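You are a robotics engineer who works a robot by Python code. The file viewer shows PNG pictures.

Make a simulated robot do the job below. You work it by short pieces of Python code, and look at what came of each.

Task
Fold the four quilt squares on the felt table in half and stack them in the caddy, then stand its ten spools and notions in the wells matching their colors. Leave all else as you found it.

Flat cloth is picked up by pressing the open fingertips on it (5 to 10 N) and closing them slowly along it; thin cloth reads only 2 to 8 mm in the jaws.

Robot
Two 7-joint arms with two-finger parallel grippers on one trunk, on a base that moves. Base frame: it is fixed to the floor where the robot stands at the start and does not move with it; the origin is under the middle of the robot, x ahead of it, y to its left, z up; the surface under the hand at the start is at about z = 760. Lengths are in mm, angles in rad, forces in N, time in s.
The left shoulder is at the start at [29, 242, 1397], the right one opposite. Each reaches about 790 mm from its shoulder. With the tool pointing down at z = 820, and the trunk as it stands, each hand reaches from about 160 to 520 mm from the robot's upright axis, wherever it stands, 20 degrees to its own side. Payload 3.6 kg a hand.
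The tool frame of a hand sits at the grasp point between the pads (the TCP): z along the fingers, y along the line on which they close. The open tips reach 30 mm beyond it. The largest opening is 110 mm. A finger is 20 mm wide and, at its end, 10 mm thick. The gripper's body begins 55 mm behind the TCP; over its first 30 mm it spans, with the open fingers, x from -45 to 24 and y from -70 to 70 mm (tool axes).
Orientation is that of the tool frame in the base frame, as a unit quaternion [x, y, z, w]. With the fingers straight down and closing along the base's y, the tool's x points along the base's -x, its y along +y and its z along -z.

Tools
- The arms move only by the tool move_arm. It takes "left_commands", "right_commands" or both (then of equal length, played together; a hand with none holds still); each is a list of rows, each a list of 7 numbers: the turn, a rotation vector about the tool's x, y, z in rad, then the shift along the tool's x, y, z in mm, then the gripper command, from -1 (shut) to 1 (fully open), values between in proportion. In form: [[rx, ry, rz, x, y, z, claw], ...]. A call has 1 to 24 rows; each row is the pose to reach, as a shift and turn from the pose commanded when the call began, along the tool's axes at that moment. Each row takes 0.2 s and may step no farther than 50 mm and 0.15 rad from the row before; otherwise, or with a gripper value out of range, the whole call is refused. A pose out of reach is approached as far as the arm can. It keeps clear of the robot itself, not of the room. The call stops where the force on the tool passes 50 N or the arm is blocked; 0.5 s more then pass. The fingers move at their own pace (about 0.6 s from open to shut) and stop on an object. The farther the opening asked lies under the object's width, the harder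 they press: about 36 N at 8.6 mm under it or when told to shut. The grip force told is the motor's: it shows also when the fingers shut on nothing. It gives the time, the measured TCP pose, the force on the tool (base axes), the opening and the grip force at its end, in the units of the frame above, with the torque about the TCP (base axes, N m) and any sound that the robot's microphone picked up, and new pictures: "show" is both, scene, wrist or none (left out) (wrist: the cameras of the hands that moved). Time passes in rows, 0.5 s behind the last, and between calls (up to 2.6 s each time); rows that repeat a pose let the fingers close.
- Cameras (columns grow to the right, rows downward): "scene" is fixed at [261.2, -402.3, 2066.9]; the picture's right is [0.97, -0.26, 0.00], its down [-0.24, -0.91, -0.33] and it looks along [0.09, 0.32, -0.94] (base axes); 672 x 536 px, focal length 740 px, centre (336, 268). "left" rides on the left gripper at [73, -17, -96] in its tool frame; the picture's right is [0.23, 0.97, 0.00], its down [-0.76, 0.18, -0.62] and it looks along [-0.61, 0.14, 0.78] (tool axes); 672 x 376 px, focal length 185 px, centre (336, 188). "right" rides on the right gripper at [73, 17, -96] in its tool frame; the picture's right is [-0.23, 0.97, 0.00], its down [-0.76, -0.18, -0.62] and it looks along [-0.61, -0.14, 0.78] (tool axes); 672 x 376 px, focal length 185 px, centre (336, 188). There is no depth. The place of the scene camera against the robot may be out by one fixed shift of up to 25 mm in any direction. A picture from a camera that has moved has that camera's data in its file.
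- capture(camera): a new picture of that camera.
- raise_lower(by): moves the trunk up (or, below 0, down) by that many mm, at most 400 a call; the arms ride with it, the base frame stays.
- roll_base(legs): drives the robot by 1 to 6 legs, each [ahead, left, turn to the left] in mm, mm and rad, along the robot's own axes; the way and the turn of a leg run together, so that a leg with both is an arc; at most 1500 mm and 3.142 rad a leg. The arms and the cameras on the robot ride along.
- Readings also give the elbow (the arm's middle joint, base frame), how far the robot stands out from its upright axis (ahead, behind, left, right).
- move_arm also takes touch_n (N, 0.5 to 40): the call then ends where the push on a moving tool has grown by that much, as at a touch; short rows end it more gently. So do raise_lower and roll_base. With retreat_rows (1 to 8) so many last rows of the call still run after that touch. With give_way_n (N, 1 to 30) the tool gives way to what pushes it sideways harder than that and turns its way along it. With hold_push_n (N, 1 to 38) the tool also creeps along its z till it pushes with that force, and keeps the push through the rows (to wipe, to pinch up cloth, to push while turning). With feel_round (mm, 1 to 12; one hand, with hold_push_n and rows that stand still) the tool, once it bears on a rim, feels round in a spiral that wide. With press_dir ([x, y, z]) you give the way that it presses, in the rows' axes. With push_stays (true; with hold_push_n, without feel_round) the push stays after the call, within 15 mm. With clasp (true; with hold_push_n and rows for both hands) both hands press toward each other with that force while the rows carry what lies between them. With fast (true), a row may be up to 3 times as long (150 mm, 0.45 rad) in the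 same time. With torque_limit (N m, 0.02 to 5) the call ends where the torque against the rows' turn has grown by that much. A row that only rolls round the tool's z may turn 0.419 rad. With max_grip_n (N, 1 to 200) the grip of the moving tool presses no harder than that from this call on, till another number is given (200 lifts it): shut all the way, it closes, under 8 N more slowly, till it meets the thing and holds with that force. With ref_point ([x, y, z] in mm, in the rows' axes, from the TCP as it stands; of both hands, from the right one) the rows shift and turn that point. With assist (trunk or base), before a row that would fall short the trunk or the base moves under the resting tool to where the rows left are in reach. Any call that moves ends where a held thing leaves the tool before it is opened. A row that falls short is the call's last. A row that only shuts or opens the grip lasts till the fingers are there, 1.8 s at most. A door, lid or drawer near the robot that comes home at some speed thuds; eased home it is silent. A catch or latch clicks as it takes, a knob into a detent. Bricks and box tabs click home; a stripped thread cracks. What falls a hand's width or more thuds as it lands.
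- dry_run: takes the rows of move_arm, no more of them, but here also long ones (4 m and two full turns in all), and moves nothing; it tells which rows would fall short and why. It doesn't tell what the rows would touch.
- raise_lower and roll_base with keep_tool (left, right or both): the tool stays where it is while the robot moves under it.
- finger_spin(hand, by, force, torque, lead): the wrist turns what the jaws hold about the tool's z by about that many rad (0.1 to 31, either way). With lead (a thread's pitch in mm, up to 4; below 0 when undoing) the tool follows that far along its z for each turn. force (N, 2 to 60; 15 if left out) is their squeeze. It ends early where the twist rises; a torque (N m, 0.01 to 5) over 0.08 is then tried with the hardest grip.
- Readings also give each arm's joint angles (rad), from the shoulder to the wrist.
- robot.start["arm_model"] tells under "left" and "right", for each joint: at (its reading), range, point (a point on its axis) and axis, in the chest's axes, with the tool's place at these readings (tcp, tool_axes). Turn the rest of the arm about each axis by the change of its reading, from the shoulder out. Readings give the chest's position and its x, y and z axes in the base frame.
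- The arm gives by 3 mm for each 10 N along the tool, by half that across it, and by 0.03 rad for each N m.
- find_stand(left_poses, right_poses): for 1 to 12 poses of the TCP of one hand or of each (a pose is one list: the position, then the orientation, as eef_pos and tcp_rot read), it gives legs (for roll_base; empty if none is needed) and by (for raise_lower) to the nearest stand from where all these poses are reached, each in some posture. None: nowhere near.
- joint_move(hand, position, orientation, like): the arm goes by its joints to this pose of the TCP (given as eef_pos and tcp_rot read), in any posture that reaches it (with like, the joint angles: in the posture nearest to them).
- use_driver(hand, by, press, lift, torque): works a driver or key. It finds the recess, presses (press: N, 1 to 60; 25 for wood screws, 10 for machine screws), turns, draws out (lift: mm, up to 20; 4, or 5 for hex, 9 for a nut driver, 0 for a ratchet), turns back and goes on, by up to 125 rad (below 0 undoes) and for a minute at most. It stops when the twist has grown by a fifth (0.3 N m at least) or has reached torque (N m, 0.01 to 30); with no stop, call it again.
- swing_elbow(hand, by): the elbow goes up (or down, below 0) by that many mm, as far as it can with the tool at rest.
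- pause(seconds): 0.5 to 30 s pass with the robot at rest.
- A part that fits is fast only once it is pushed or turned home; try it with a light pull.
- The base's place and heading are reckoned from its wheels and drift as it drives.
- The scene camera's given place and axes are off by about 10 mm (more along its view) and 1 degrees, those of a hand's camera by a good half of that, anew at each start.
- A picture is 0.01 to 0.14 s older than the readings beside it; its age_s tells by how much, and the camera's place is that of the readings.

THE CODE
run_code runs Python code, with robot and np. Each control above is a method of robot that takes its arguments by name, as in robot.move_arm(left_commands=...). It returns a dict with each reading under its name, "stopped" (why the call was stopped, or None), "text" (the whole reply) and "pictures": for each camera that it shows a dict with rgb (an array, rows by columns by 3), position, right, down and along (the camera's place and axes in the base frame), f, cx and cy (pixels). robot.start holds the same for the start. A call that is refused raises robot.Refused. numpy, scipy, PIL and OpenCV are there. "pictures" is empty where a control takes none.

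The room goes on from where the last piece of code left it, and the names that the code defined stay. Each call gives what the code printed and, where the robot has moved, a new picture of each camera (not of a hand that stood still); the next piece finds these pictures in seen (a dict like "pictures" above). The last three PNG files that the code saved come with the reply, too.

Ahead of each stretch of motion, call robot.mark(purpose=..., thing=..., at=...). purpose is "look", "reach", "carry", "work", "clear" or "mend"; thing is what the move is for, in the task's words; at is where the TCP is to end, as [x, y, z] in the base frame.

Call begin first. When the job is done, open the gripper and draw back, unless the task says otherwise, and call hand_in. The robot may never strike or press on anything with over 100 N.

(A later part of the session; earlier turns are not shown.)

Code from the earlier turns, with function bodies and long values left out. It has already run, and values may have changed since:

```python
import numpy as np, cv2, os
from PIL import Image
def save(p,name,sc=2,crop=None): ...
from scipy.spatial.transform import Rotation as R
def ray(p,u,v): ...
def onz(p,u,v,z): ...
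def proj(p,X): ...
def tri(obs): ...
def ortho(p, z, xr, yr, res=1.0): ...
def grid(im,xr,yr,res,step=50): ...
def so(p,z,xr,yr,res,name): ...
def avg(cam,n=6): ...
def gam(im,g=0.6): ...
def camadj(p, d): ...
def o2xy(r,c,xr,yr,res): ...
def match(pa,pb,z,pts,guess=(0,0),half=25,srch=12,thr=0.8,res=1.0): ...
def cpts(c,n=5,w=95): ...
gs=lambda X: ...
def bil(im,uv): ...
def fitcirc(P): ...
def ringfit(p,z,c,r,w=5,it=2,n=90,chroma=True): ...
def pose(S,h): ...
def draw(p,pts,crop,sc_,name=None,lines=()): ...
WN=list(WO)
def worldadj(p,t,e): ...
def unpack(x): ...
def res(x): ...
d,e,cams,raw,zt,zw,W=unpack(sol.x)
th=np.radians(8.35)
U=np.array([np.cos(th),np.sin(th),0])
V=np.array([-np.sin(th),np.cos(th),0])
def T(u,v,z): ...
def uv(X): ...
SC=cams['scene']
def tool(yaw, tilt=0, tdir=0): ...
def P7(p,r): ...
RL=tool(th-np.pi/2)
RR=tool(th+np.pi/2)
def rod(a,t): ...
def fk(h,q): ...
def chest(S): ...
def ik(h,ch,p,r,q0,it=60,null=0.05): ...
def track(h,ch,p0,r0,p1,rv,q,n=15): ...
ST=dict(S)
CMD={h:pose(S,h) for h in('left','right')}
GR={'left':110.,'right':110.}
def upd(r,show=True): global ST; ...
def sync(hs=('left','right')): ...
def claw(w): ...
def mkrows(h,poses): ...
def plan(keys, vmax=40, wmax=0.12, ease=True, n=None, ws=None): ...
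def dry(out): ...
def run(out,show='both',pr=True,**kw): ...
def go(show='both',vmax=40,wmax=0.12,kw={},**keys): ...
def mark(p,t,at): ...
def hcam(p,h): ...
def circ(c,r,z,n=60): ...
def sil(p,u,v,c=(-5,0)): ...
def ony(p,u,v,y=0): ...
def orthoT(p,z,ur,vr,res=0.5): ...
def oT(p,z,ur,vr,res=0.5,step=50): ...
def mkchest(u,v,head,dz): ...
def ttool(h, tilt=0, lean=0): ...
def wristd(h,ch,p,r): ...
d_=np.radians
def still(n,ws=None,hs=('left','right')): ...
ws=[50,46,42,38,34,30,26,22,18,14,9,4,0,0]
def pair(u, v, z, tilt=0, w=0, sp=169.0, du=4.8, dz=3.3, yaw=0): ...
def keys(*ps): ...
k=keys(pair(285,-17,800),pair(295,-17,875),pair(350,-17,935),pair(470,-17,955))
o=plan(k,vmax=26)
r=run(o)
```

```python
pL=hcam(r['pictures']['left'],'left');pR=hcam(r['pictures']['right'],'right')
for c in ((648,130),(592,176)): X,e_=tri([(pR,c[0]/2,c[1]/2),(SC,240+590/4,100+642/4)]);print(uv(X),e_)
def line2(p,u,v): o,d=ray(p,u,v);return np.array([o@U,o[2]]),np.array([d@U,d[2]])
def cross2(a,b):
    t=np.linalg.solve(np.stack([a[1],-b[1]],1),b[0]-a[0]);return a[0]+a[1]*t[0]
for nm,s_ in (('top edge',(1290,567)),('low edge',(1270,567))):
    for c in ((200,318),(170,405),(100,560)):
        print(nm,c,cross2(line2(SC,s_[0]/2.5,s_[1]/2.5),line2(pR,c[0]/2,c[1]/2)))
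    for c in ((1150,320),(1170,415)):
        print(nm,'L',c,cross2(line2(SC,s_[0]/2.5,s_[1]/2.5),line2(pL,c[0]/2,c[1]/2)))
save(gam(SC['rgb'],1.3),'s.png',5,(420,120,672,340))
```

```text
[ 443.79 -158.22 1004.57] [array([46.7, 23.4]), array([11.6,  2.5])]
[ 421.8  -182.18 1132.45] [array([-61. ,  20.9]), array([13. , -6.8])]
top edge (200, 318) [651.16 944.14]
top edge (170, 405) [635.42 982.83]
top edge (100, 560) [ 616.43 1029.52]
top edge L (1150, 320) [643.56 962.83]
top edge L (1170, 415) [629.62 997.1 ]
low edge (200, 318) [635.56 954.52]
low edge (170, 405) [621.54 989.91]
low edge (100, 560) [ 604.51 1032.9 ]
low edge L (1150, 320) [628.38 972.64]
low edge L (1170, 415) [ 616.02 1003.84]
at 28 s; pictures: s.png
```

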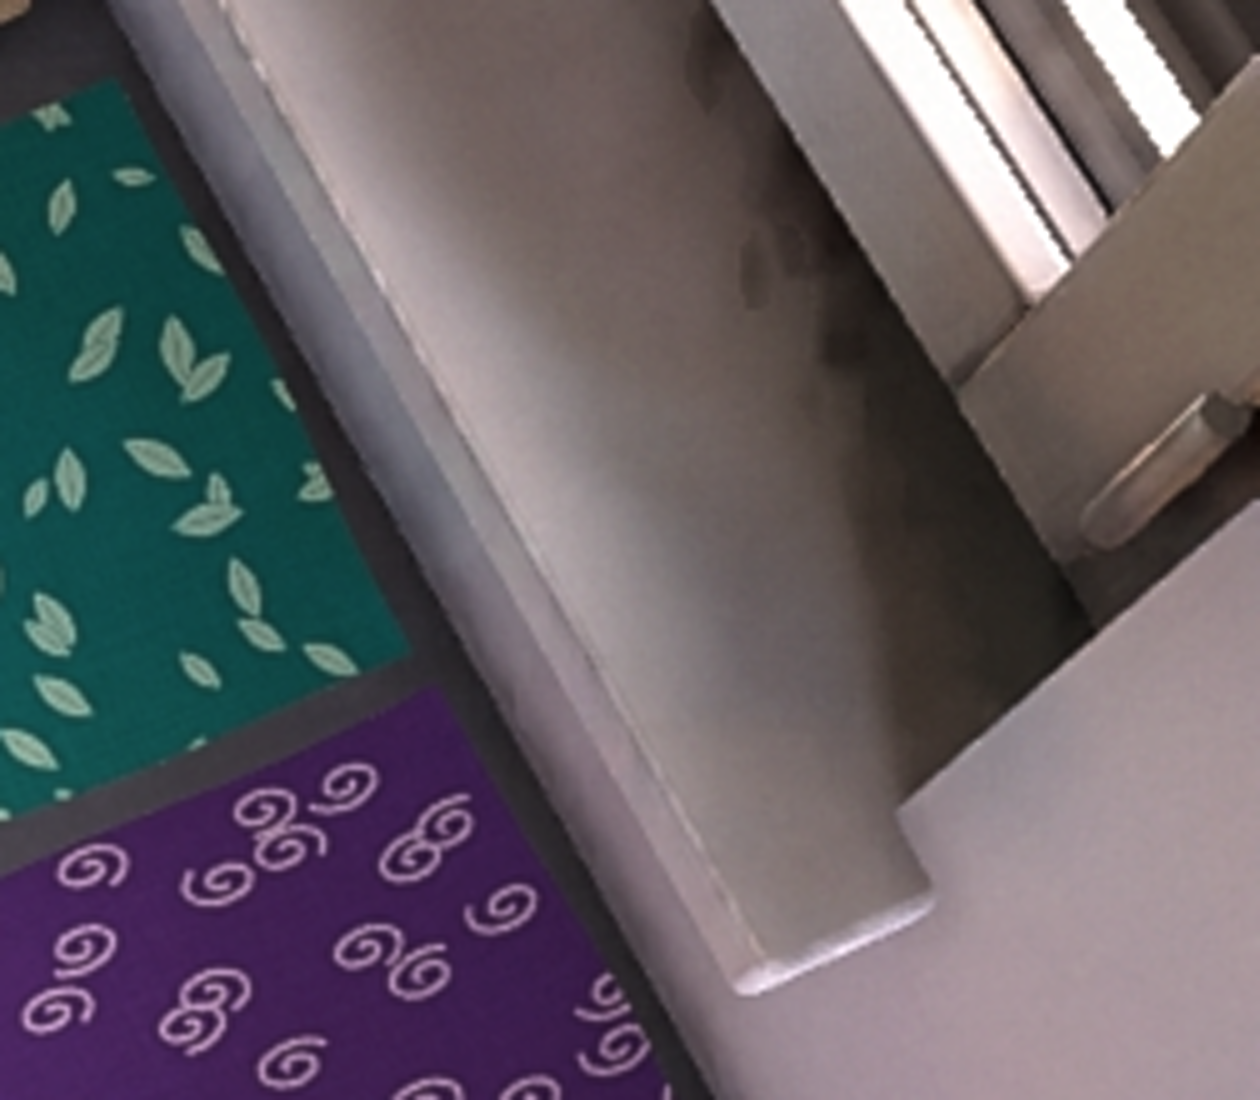

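```python
LP=avg('left');RP=avg('right')
def intool(p,h,u,v,x=10):
    t,rr=pose(ST,h);o,d=ray(p,u,v);o=rr.inv().apply(o-t);d=rr.inv().apply(d);return o+d*(x-o[0])/d[0]
a=[]
for h,p in(('left',LP),('right',RP)):
    p=hcam(p,h);t,rr=pose(ST,h)
    a.append(draw(p,[t+rr.apply([10,0,z]) for z in(30,20,10,0)],(285,55,385,235),6))
Image.fromarray(np.hstack(a)).save('l.png')
def handpts(p,r,w=0):
    pts=[(x,s*y,z) for s in(-1,1) for x in(-10,10) for (y,z) in((w/2+10,30),(w/2+10,10),(w/2+14,8),(w/2+15,-10),(w/2+15,-30),(w/2+15,-55))]
    pts+=[(x,s*68,z) for s in(-1,1) for x in(-45,24) for z in(-55,-70,-85,-115)]
    return np.array([uv(p+r.apply(q)) for q in pts])
LAY=[(560,945,45),(622,915,55),(640,890,55),(618,868,48),(580,836,36),(548,806,22),(530,788,14)]
for u_,z_,tl in LAY:
    pp=pair(u_,305,z_,d_(tl));H=handpts(*pp['left'][:2])
    sill=np.hypot(np.maximum(632-H[:,0],0),np.maximum(np.maximum(950-H[:,2],H[:,2]-992),0)).min()
    div=np.hypot(np.maximum(np.maximum(H[:,0]-495,485-H[:,0]),0),np.maximum(H[:,2]-810,0)).min()
    print(u_,z_,tl,'sill %.0f div %.0f'%(sill,div))
    for dz in(-170,-230):
        ch=mkchest(5,100,d_(12),dz);s=''
        for h in('left','right'):
            q,e_,P=ik(h,ch,pp[h][0],pp[h][1],ST[h+'_joint angles']);s+=' %s e%.0f %s %s'%(h[0],e_,q,uv(P[3]).round())
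        print('   ',dz,s)
```

```text
560 945 45 sill 63 div 143
    -170  l e0 [ 0.99  0.7  -1.06  1.85  0.9  -1.37 -0.34] [ 182.  569. 1073.] r e0 [ 1.65  0.06 -1.93  1.58  1.28 -1.73  0.91] [ 423.  -49. 1203.]
    -230  l e0 [ 1.11  0.72 -1.    1.95  1.08 -1.56 -0.28] [ 200.  580. 1034.] r e0 [ 1.83  0.08 -1.9   1.69  1.45 -1.79  0.94] [ 434.  -52. 1191.]
622 915 55 sill 20 div 102
    -170  l e0 [ 0.97  0.59 -1.12  1.58  0.56 -1.01 -0.4 ] [ 199.  542. 1055.] r e0 [ 1.49  0.04 -1.93  1.35  0.94 -1.62  0.81] [ 414.  -45. 1154.]
    -230  l e0 [ 1.06  0.63 -1.06  1.73  0.72 -1.19 -0.38] [ 211.  558. 1013.] r e0 [ 1.67  0.07 -1.91  1.51  1.11 -1.73  0.86] [ 434.  -52. 1139.]
640 890 55 sill 21 div 84
    -170  l e0 [ 0.97  0.52 -1.13  1.43  0.51 -0.9  -0.44] [ 209.  526. 1049.] r e0 [ 1.42  0.01 -1.92  1.21  0.85 -1.51  0.74] [ 407.  -38. 1134.]
    -230  l e0 [ 1.05  0.58 -1.08  1.61  0.66 -1.1  -0.42] [ 218.  545. 1006.] r e0 [ 1.59  0.07 -1.9   1.4   1.01 -1.65  0.79] [ 431.  -50. 1116.]
618 868 48 sill 29 div 68
    -170  l e0 [ 0.96  0.53 -1.13  1.46  0.66 -1.01 -0.48] [ 205.  529. 1048.] r e0 [ 1.41  0.02 -1.91  1.23  0.96 -1.49  0.69] [ 406.  -40. 1132.]
    -230  l e0 [ 1.04  0.59 -1.07  1.63  0.79 -1.21 -0.44] [ 214.  547. 1004.] r e0 [ 1.59  0.07 -1.89  1.42  1.12 -1.62  0.76] [ 431.  -50. 1115.]
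580 836 36 sill 45 div 57
    -170  l e0 [ 0.94  0.54 -1.11  1.47  0.89 -1.2  -0.53] [ 201.  529. 1045.] r e0 [ 1.4   0.02 -1.89  1.24  1.14 -1.45  0.61] [ 406.  -41. 1128.]
    -230  l e0 [ 1.02  0.59 -1.06  1.65  1.01 -1.4  -0.45] [ 211.  548. 1001.] r e0 [ 1.57  0.07 -1.88  1.43  1.29 -1.58  0.69] [ 430.  -52. 1110.]
548 806 22 sill 61 div 36
    -170  l e0 [ 0.95  0.49 -1.1   1.39  1.13 -1.41 -0.58] [ 211.  518. 1044.] r e0 [ 1.36  0.02 -1.85  1.17  1.36 -1.39  0.42] [ 402.  -40. 1119.]
    -230  l e0 [ 1.04  0.56 -1.06  1.57  1.26 -1.61 -0.45] [ 220.  539. 1001.] r e0 [ 1.53  0.07 -1.84  1.36  1.49 -1.52  0.53] [ 428.  -52. 1100.]
530 788 14 sill 69 div 18
    -170  l e0 [ 0.97  0.46 -1.11  1.3   1.26 -1.52 -0.59] [ 218.  509. 1044.] r e0 [ 1.33  0.   -1.81  1.08  1.49 -1.38  0.29] [ 397.  -35. 1110.]
    -230  l e0 [ 1.05  0.53 -1.08  1.5   1.39 -1.72 -0.44] [ 227.  532. 1002.] r e0 [ 1.5   0.07 -1.81  1.3   1.61 -1.5   0.43] [ 426.  -50. 1090.]
at 28 s; pictures: l.png
```

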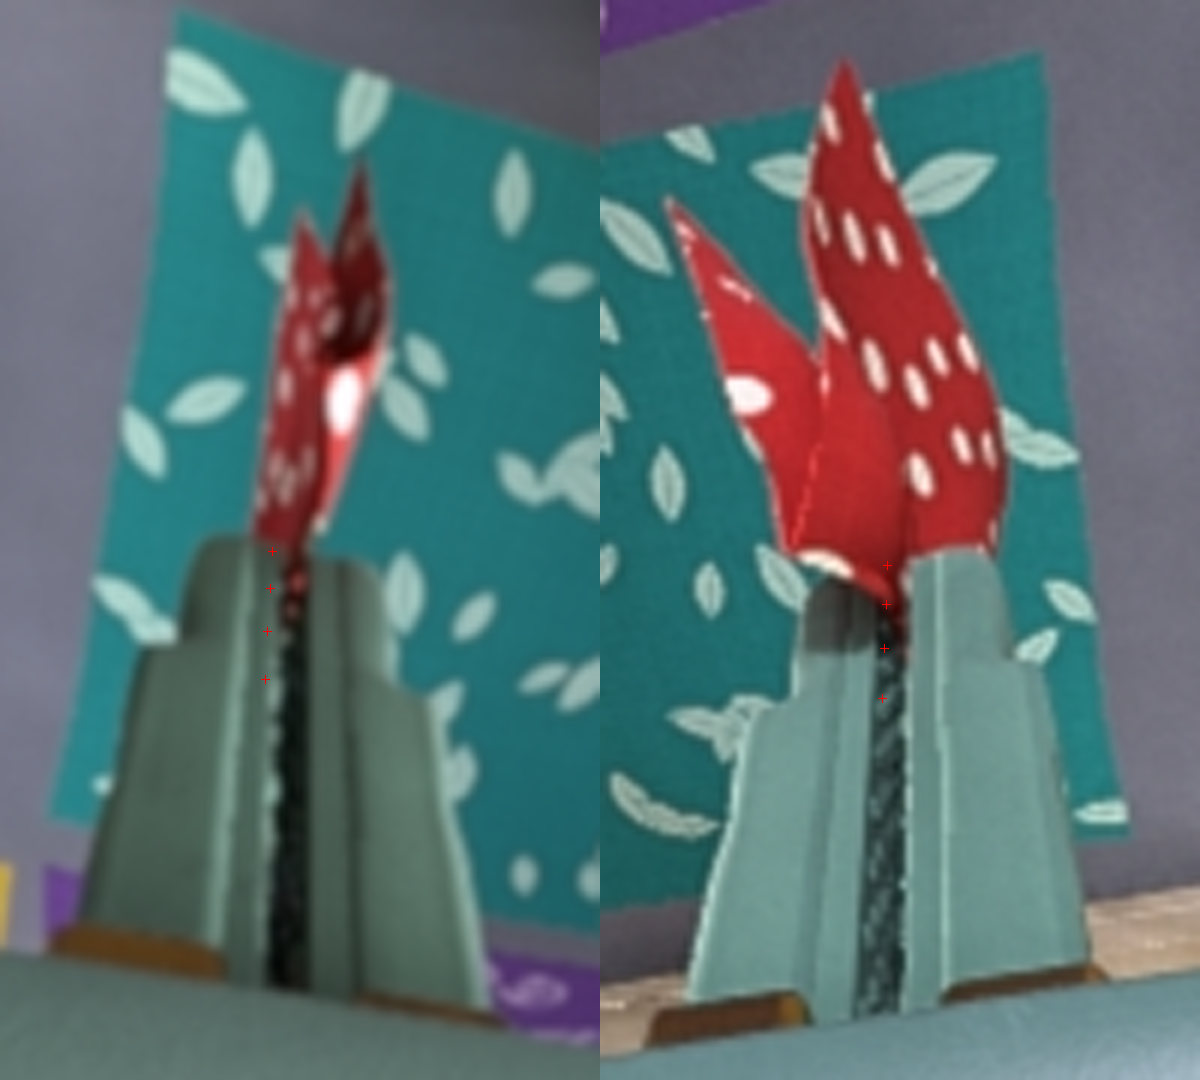

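```python
save(gam(RP['rgb'],0.6),'r.png',6,(460,90,672,330))
sc4=avg('scene');save(gam(sc4['rgb'],0.5),'s.png',5,(40,0,280,300))
p=hcam(RP,'right')
for u,v in ((560,134),(510,177),(566,134),(518,222)): print(u,v,[uv(onz(p,u,v,z))[:2].round() for z in(0,200,400,550,700)])
```

```text
560 134 [array([-790.,  587.]), array([-559.,  446.]), array([-328.,  304.]), array([-154.,  198.]), array([19., 92.])]
510 177 [array([-599.,  871.]), array([-403.,  677.]), array([-207.,  482.]), array([-61., 337.]), array([ 86., 191.])]
566 134 [array([-827.,  596.]), array([-589.,  453.]), array([-351.,  310.]), array([-172.,  202.]), array([ 6., 95.])]
518 222 [array([-836., 1434.]), array([-596., 1135.]), array([-356.,  836.]), array([-177.,  612.]), array([  3., 388.])]
at 28 s; pictures: r.png, s.png
```

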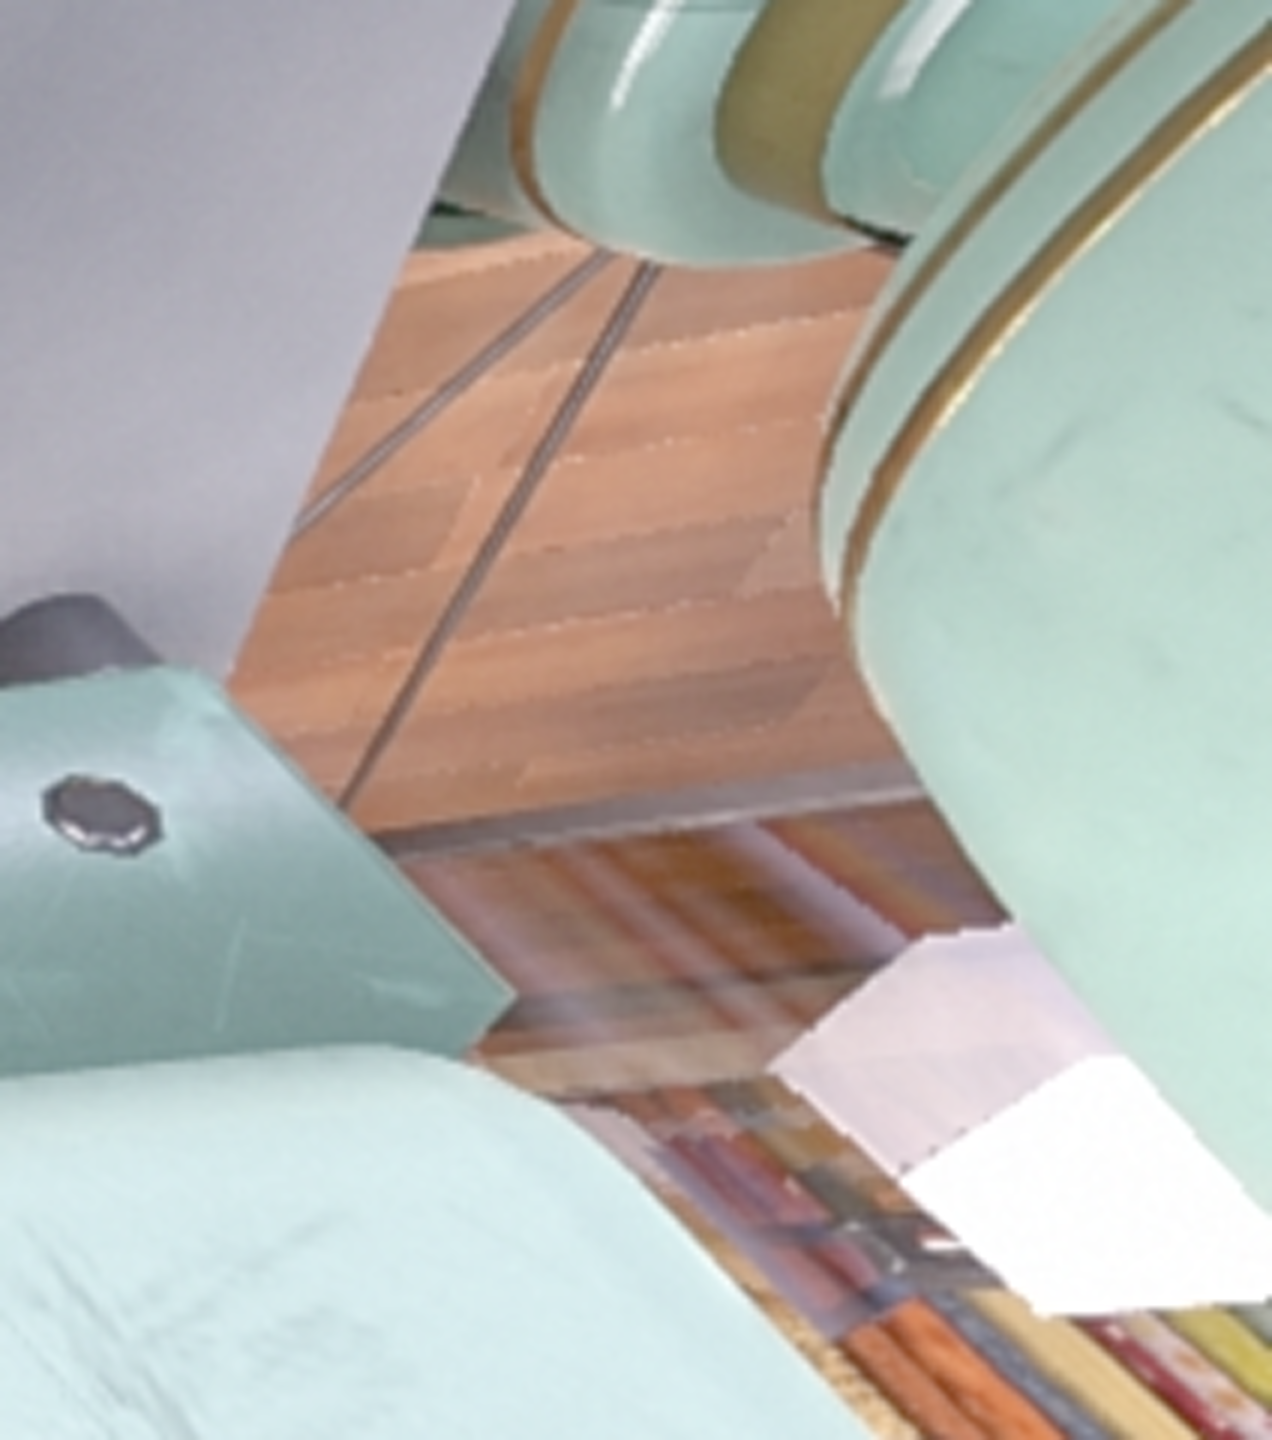

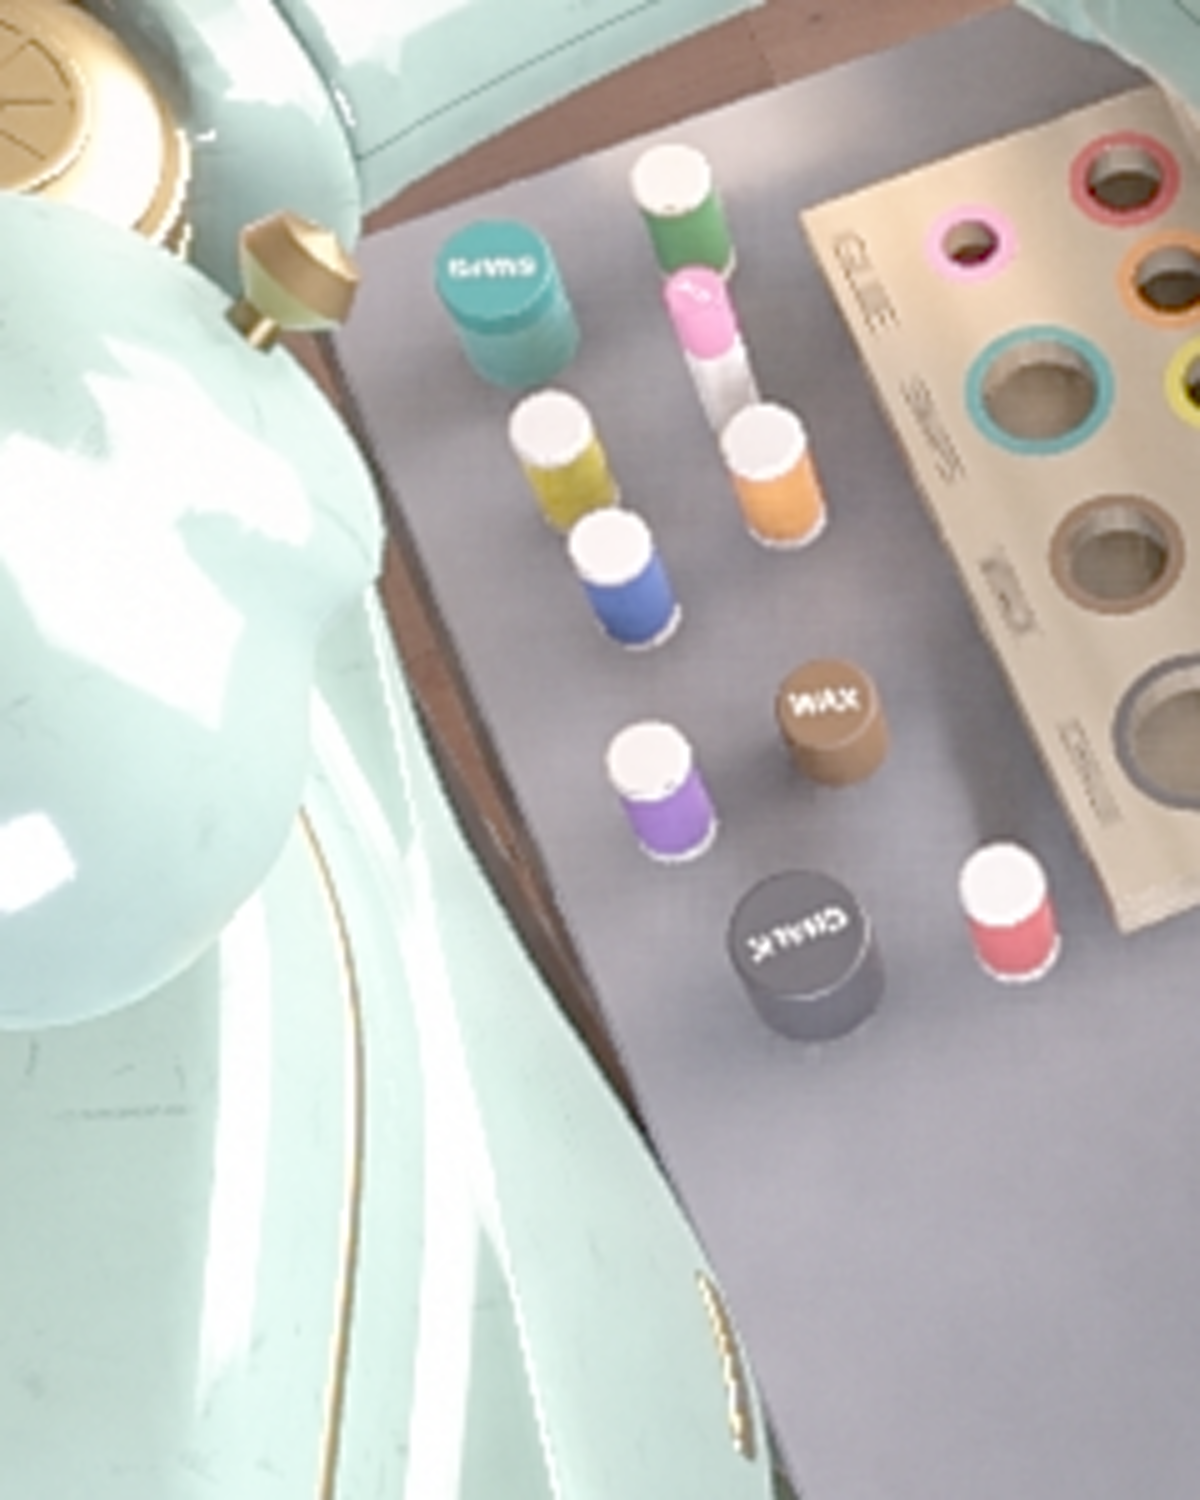

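```python
print(cross2(*[(np.array([o@V,o[2]]),np.array([d@V,d[2]])) for o,d in (ray(SC,118,131),ray(p,530,230))]))
for dz in(-170,-230):
  for (bu,bv,hd) in((5,60,12),(5,60,16),(5,60,20),(5,60,24),(10,40,20)):
    ch=mkchest(bu,bv,d_(hd),dz);s=''
    for u_,z_,tl in ((634,890,55),(580,836,36),(530,788,14)):
        pp=pair(u_,305,z_,d_(tl));s+=' | '+' '.join('%d'%wristd(h,ch,*pp[h][:2]) for h in pp)
    print(dz,bu,bv,hd,s)
```

```text
[380.91 736.79]
-170 5 60 12  | 490 549 | 488 548 | 517 570
-170 5 60 16  | 506 534 | 504 533 | 533 554
-170 5 60 20  | 522 519 | 520 518 | 548 539
-170 5 60 24  | 538 503 | 536 503 | 564 524
-170 10 40 20  | 521 530 | 519 530 | 547 550
-230 5 60 12  | 458 521 | 455 520 | 484 540
-230 5 60 16  | 474 505 | 472 504 | 500 524
-230 5 60 20  | 490 488 | 488 487 | 517 508
-230 5 60 24  | 507 472 | 505 471 | 533 491
-230 10 40 20  | 489 500 | 487 500 | 515 519
at 28 s; pictures: none, as the robot has not moved
```

```python
def base(): 
    x,y,h=ST['robot x, y, heading'];return np.array([x,y]),h
def leg_to(u,v,hd):
    b,h=base();ph=th+hd-h;dw=T(u,v,0)[:2]-b;c,s=np.cos(h),np.sin(h);db=np.array([c*dw[0]+s*dw[1],-s*dw[0]+c*dw[1]])
    M=np.eye(2) if abs(ph)<1e-3 else np.array([[np.sin(ph),-(1-np.cos(ph))],[1-np.cos(ph),np.sin(ph)]])/ph
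    return [*map(float,np.linalg.solve(M,db)),float(ph)]
def after(u,v,hd,X):
    b,h=base();return R.from_euler('z',th+hd-h).apply(np.array(X)-np.r_[b,0])+T(u,v,0)
lg=leg_to(5,45,d_(20));print(lg)
mark('carry','red quilt square',after(5,45,d_(20),ST['left_eef_pos']))
upd(robot.roll_base(legs=[lg]));sync();print(uv(base()[0]),np.degrees(base()[1]-th))
```

```text
[14.588987567421466, 43.36434513991249, 0.4958008429403924]
t 30.8 stopped: None | base [4.2, 45.3, 0.5] chest [39.8, 65.2, 1228.1] pitch 0.113
  left uvz [393.54 329.64 982.5 ] F [-0.1, -0.2, -0.2] w 2.0 36.0 elb [ 179.56  522.36 1145.2 ] q [ 1.36  0.58 -1.33  1.82  2.04 -2.09  0.47]
  right uvz [471.67 178.8  979.1 ] F [0.1, 0.1, 0.0] w 2.4 36.1 elb [ 458.62 -105.62 1212.1 ] q [ 1.65  0.27 -1.71  1.53  2.09 -1.72  0.07]
   [] [540.0, 300.0, 460.0, 360.0]
[10.73 44.21] 20.297889756541164
at 31 s; pictures: scene, right, left
```

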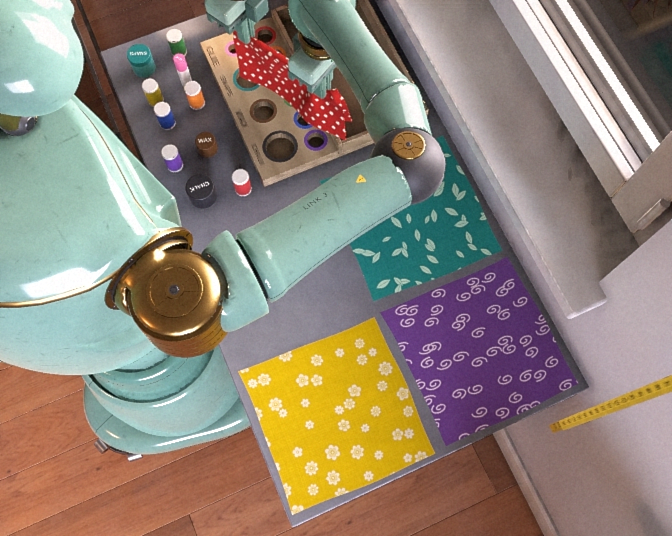

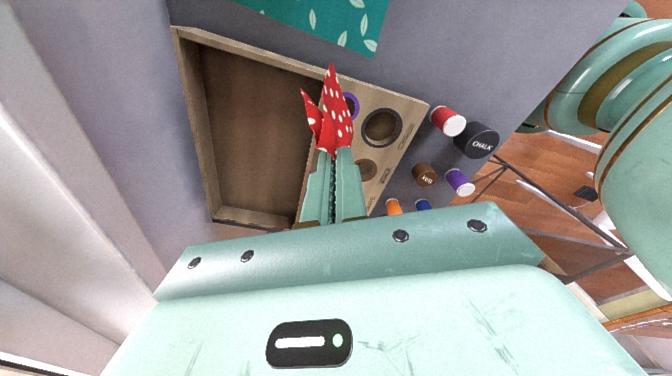

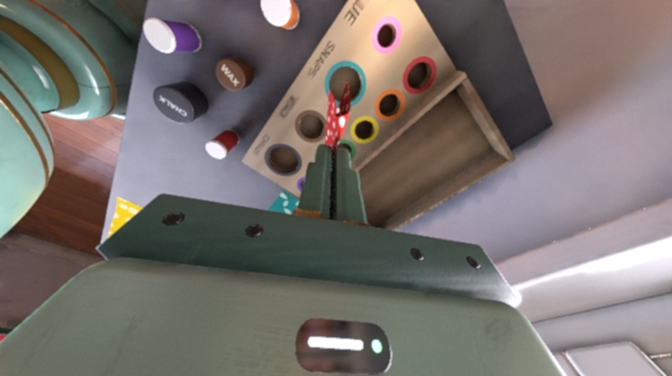

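```python
B1={c:avg(c) for c in('scene','left','right')};SB1=dict(ST)
WELL={n:np.r_[w,zw] for n,w in zip(WN,W)}
RING=dict(purple=22,blue=22,green=22,yellow=22,orange=22,red=22,chalk=32.7,wax=25.8,snaps=28.6,glue=17.8)
def rect(u0,u1,v0,v1,z): return [T(u0,v0,z),T(u1,v0,z),T(u1,v1,z),T(u0,v1,z),T(u0,v0,z)]
CAD=[rect(494,660,153,457,810),rect(494,660,153,457,766),rect(486,668,145,465,810)]
def cadview(p,name,crop=(0,0,672,300),s=2.5):
    return draw(p,[],crop,s,name,CAD+[circ(WELL[n],RING[n],zw) for n in WN])
for h in('left','right'):
    p=hcam(B1[h],h);cadview(p,h[0]+'.png')
    for n in WN:
        u_=proj(p,WELL[n])
        if 0<u_[0]<672 and 0<u_[1]<230:
            q,g=ringfit(p,zw,WELL[n],RING[n],w=5)
            if g>0.7: print(h,n,uv(q[:2]-WELL[n][:2]),round(q[2],1),round(g,2))
```

```text
left chalk [0.96 3.63] 32.7 1.0
left wax [1.09 3.71] 25.9 0.91
right chalk [-0.11 -1.83] 32.6 1.0
right wax [-0.28 -2.82] 25.3 0.76
at 31 s; pictures: l.png, r.png
```

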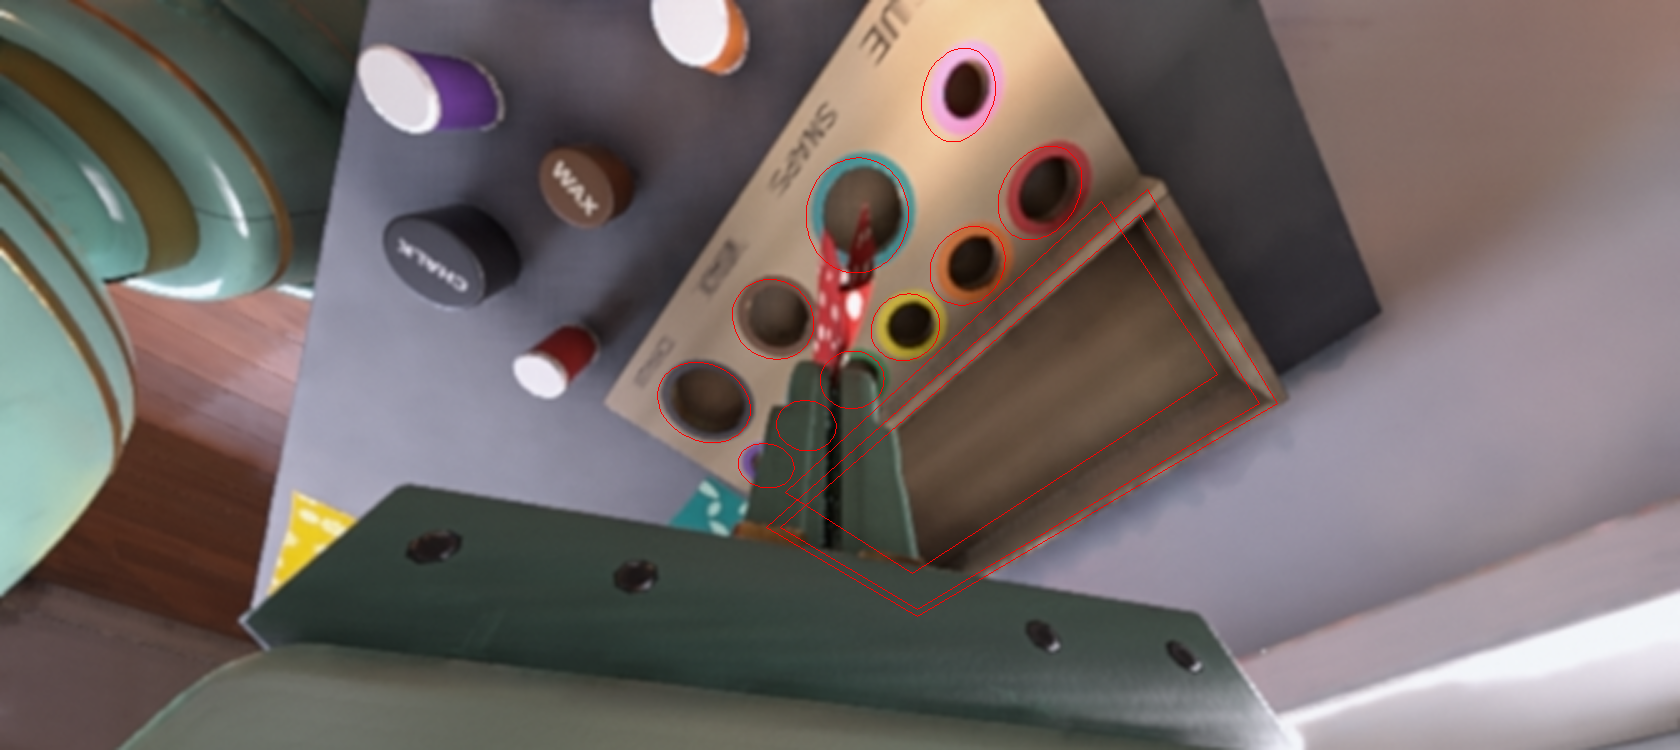

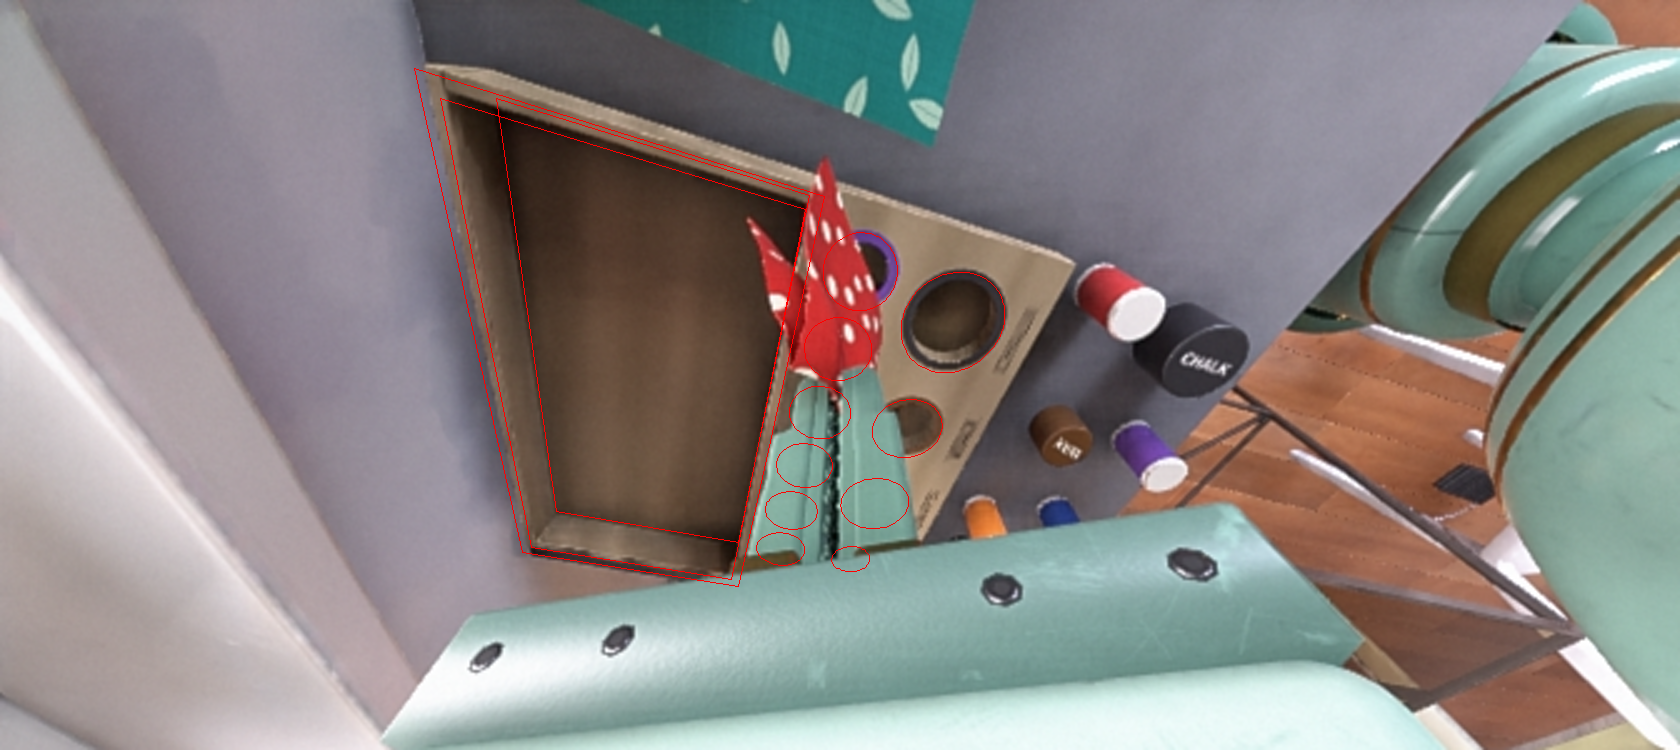

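```python
def clear(o):
    ws=wd=1e9
    for h in o:
        for p,r_,w in o[h]:
            H=handpts(p,r_,max(w,3))
            ws=min(ws,np.hypot(np.maximum(632-H[:,0],0),np.maximum(np.maximum(950-H[:,2],H[:,2]-992),0)).min())
            wd=min(wd,np.hypot(np.maximum(np.maximum(H[:,0]-495,485-H[:,0]),0),np.maximum(H[:,2]-810,0)).min())
    return round(ws),round(wd)
def cp(u,z,tl,w=0,v=305,yaw=0): return pair(u,v,z,d_(tl),w,du=1,dz=2,yaw=d_(yaw))
k=keys(cp(500,952,22,v=290,yaw=8),cp(560,942,42),cp(608,915,54),cp(630,893,56))
o=plan(k,vmax=26,wmax=0.1);print(len(o['left']),clear(o));dr=dry(o)
if 'every row' in dr['text']:
    mark('carry','red quilt square',k['left'][-1][0])
    r=run(o)
    for h in('left','right'): cadview(hcam(r['pictures'][h],h),h[0]+'.png')
    save(r['pictures']['scene'],'s.png',4,(230,0,470,200))
```

```text
16 (30, 78)
every row is in reach
t 34.8 stopped: None | base [4.2, 45.3, 0.5] chest [39.6, 65.3, 1228.2] pitch 0.113
  left uvz [605.   389.67 911.2 ] F [0.1, -0.2, -0.5] w 2.0 35.4 elb [ 169.76  467.3  1046.  ] q [ 0.98  0.41 -1.06  1.27  0.61 -0.76 -0.76]
  right uvz [604.52 221.16 909.2 ] F [0.1, -0.1, 0.3] w 2.4 35.8 elb [ 427.24  -28.14 1163.8 ] q [ 1.53 -0.01 -2.09  1.21  1.04 -1.55  0.92]
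   ["left joints allow a turn about the tool's z of: [4.014, -3.316]", "right joints allow a turn about the tool's z of: [3.142, -4.014]"] [710.0, 300.0, 420.0, 300.0]
at 35 s; pictures: scene, right, left, l.png, r.png, s.png
```

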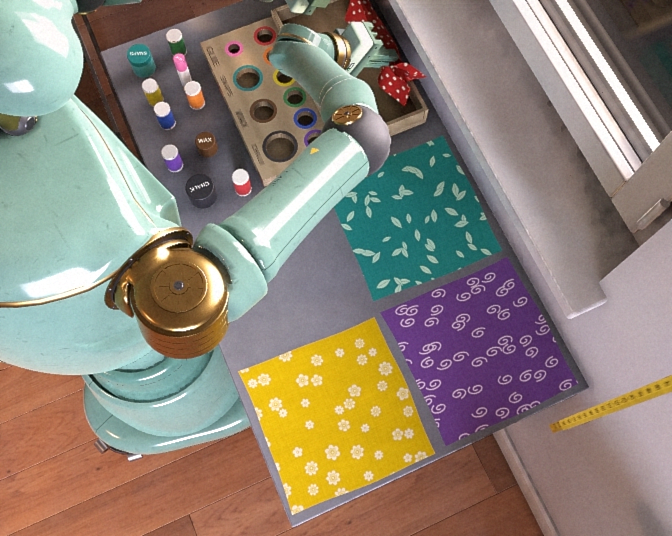

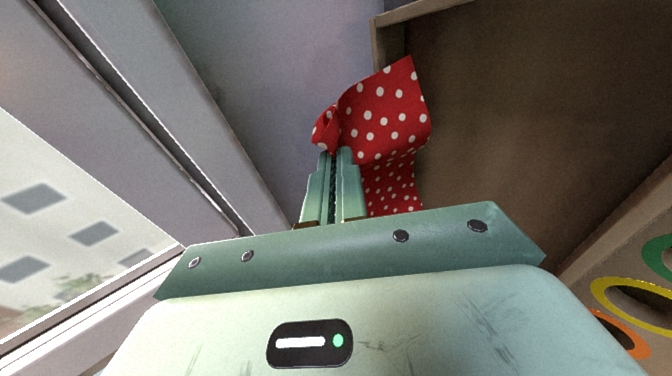

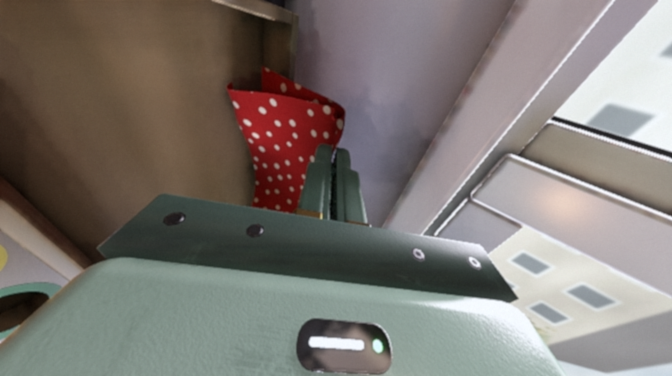

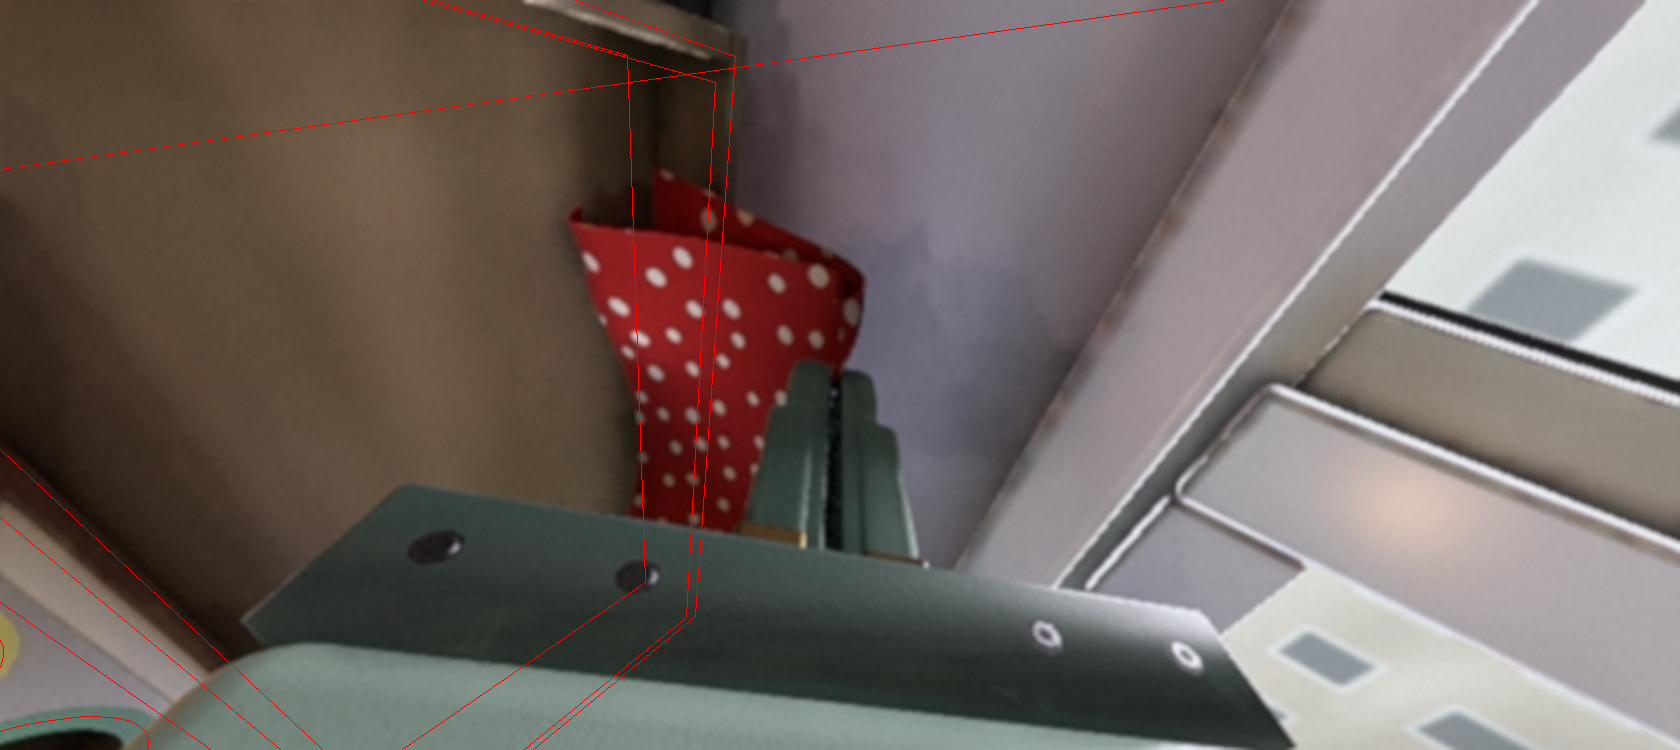

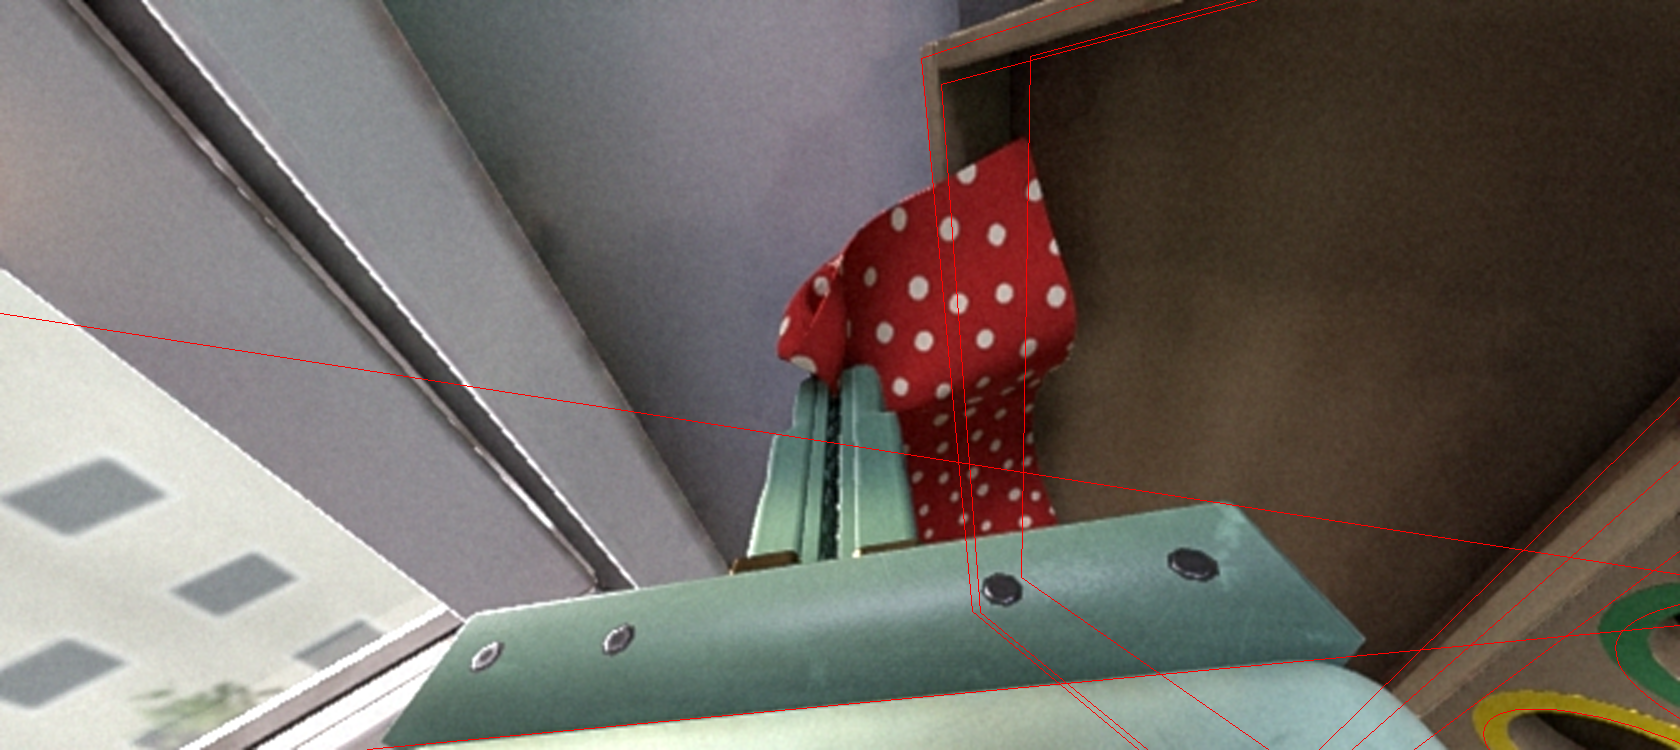

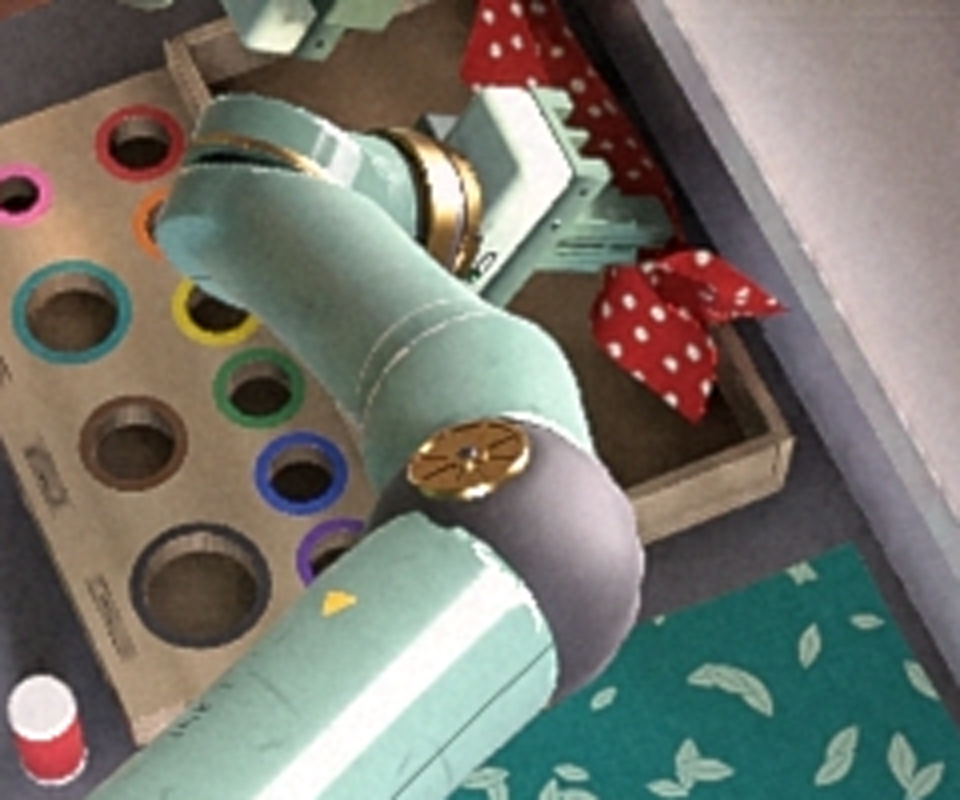

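```python
CAD=[rect(494,660,153,457,810),rect(494,660,153,457,775)]
def cadview(p,name,crop=(0,0,672,300),s=2.5):
    L=[np.linspace(a,b,40) for c in CAD for a,b in zip(c,c[1:])]
    L=[l[(l-p['position'])@p['along']>20] for l in L];L=[l for l in L if len(l)>1]
    return draw(p,[],crop,s,name,L)
k=keys(cp(604,878,48),cp(571,847,36),cp(545,817,22),cp(531,798,14))
o=plan(k,vmax=13,wmax=0.07);print(len(o['left']),clear(o));dr=dry(o)
if 'every row' in dr['text']:
    mark('carry','red quilt square',k['left'][-1][0])
    r=run(o)
    for h in('left','right'): cadview(hcam(r['pictures'][h],h),h[0]+'.png')
    save(r['pictures']['scene'],'s.png',4,(230,0,470,200))
```

```text
14 (35, 16)
every row is in reach
t 38.2 stopped: None | base [4.2, 45.2, 0.5] chest [39.9, 65.4, 1227.8] pitch 0.114
  left uvz [524.63 389.54 827.7 ] F [0.1, 0.0, -0.4] w 2.0 35.8 elb [ 200.44  449.76 1063.1 ] q [ 1.08  0.32 -1.16  1.06  1.32 -1.45 -0.83]
  right uvz [523.27 220.55 826.1 ] F [0.1, -0.2, 0.3] w 2.4 35.6 elb [ 421.99  -37.78 1130.1 ] q [ 1.4   0.02 -1.89  1.07  1.58 -1.35  0.39]
   ["left joints allow a turn about the tool's z of: [2.094, -4.538]", "right joints allow a turn about the tool's z of: [2.618, -3.316]"] [650.0, 300.0, 390.0, 300.0]
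at 38 s; pictures: scene, right, left, l.png, r.png, s.png
```

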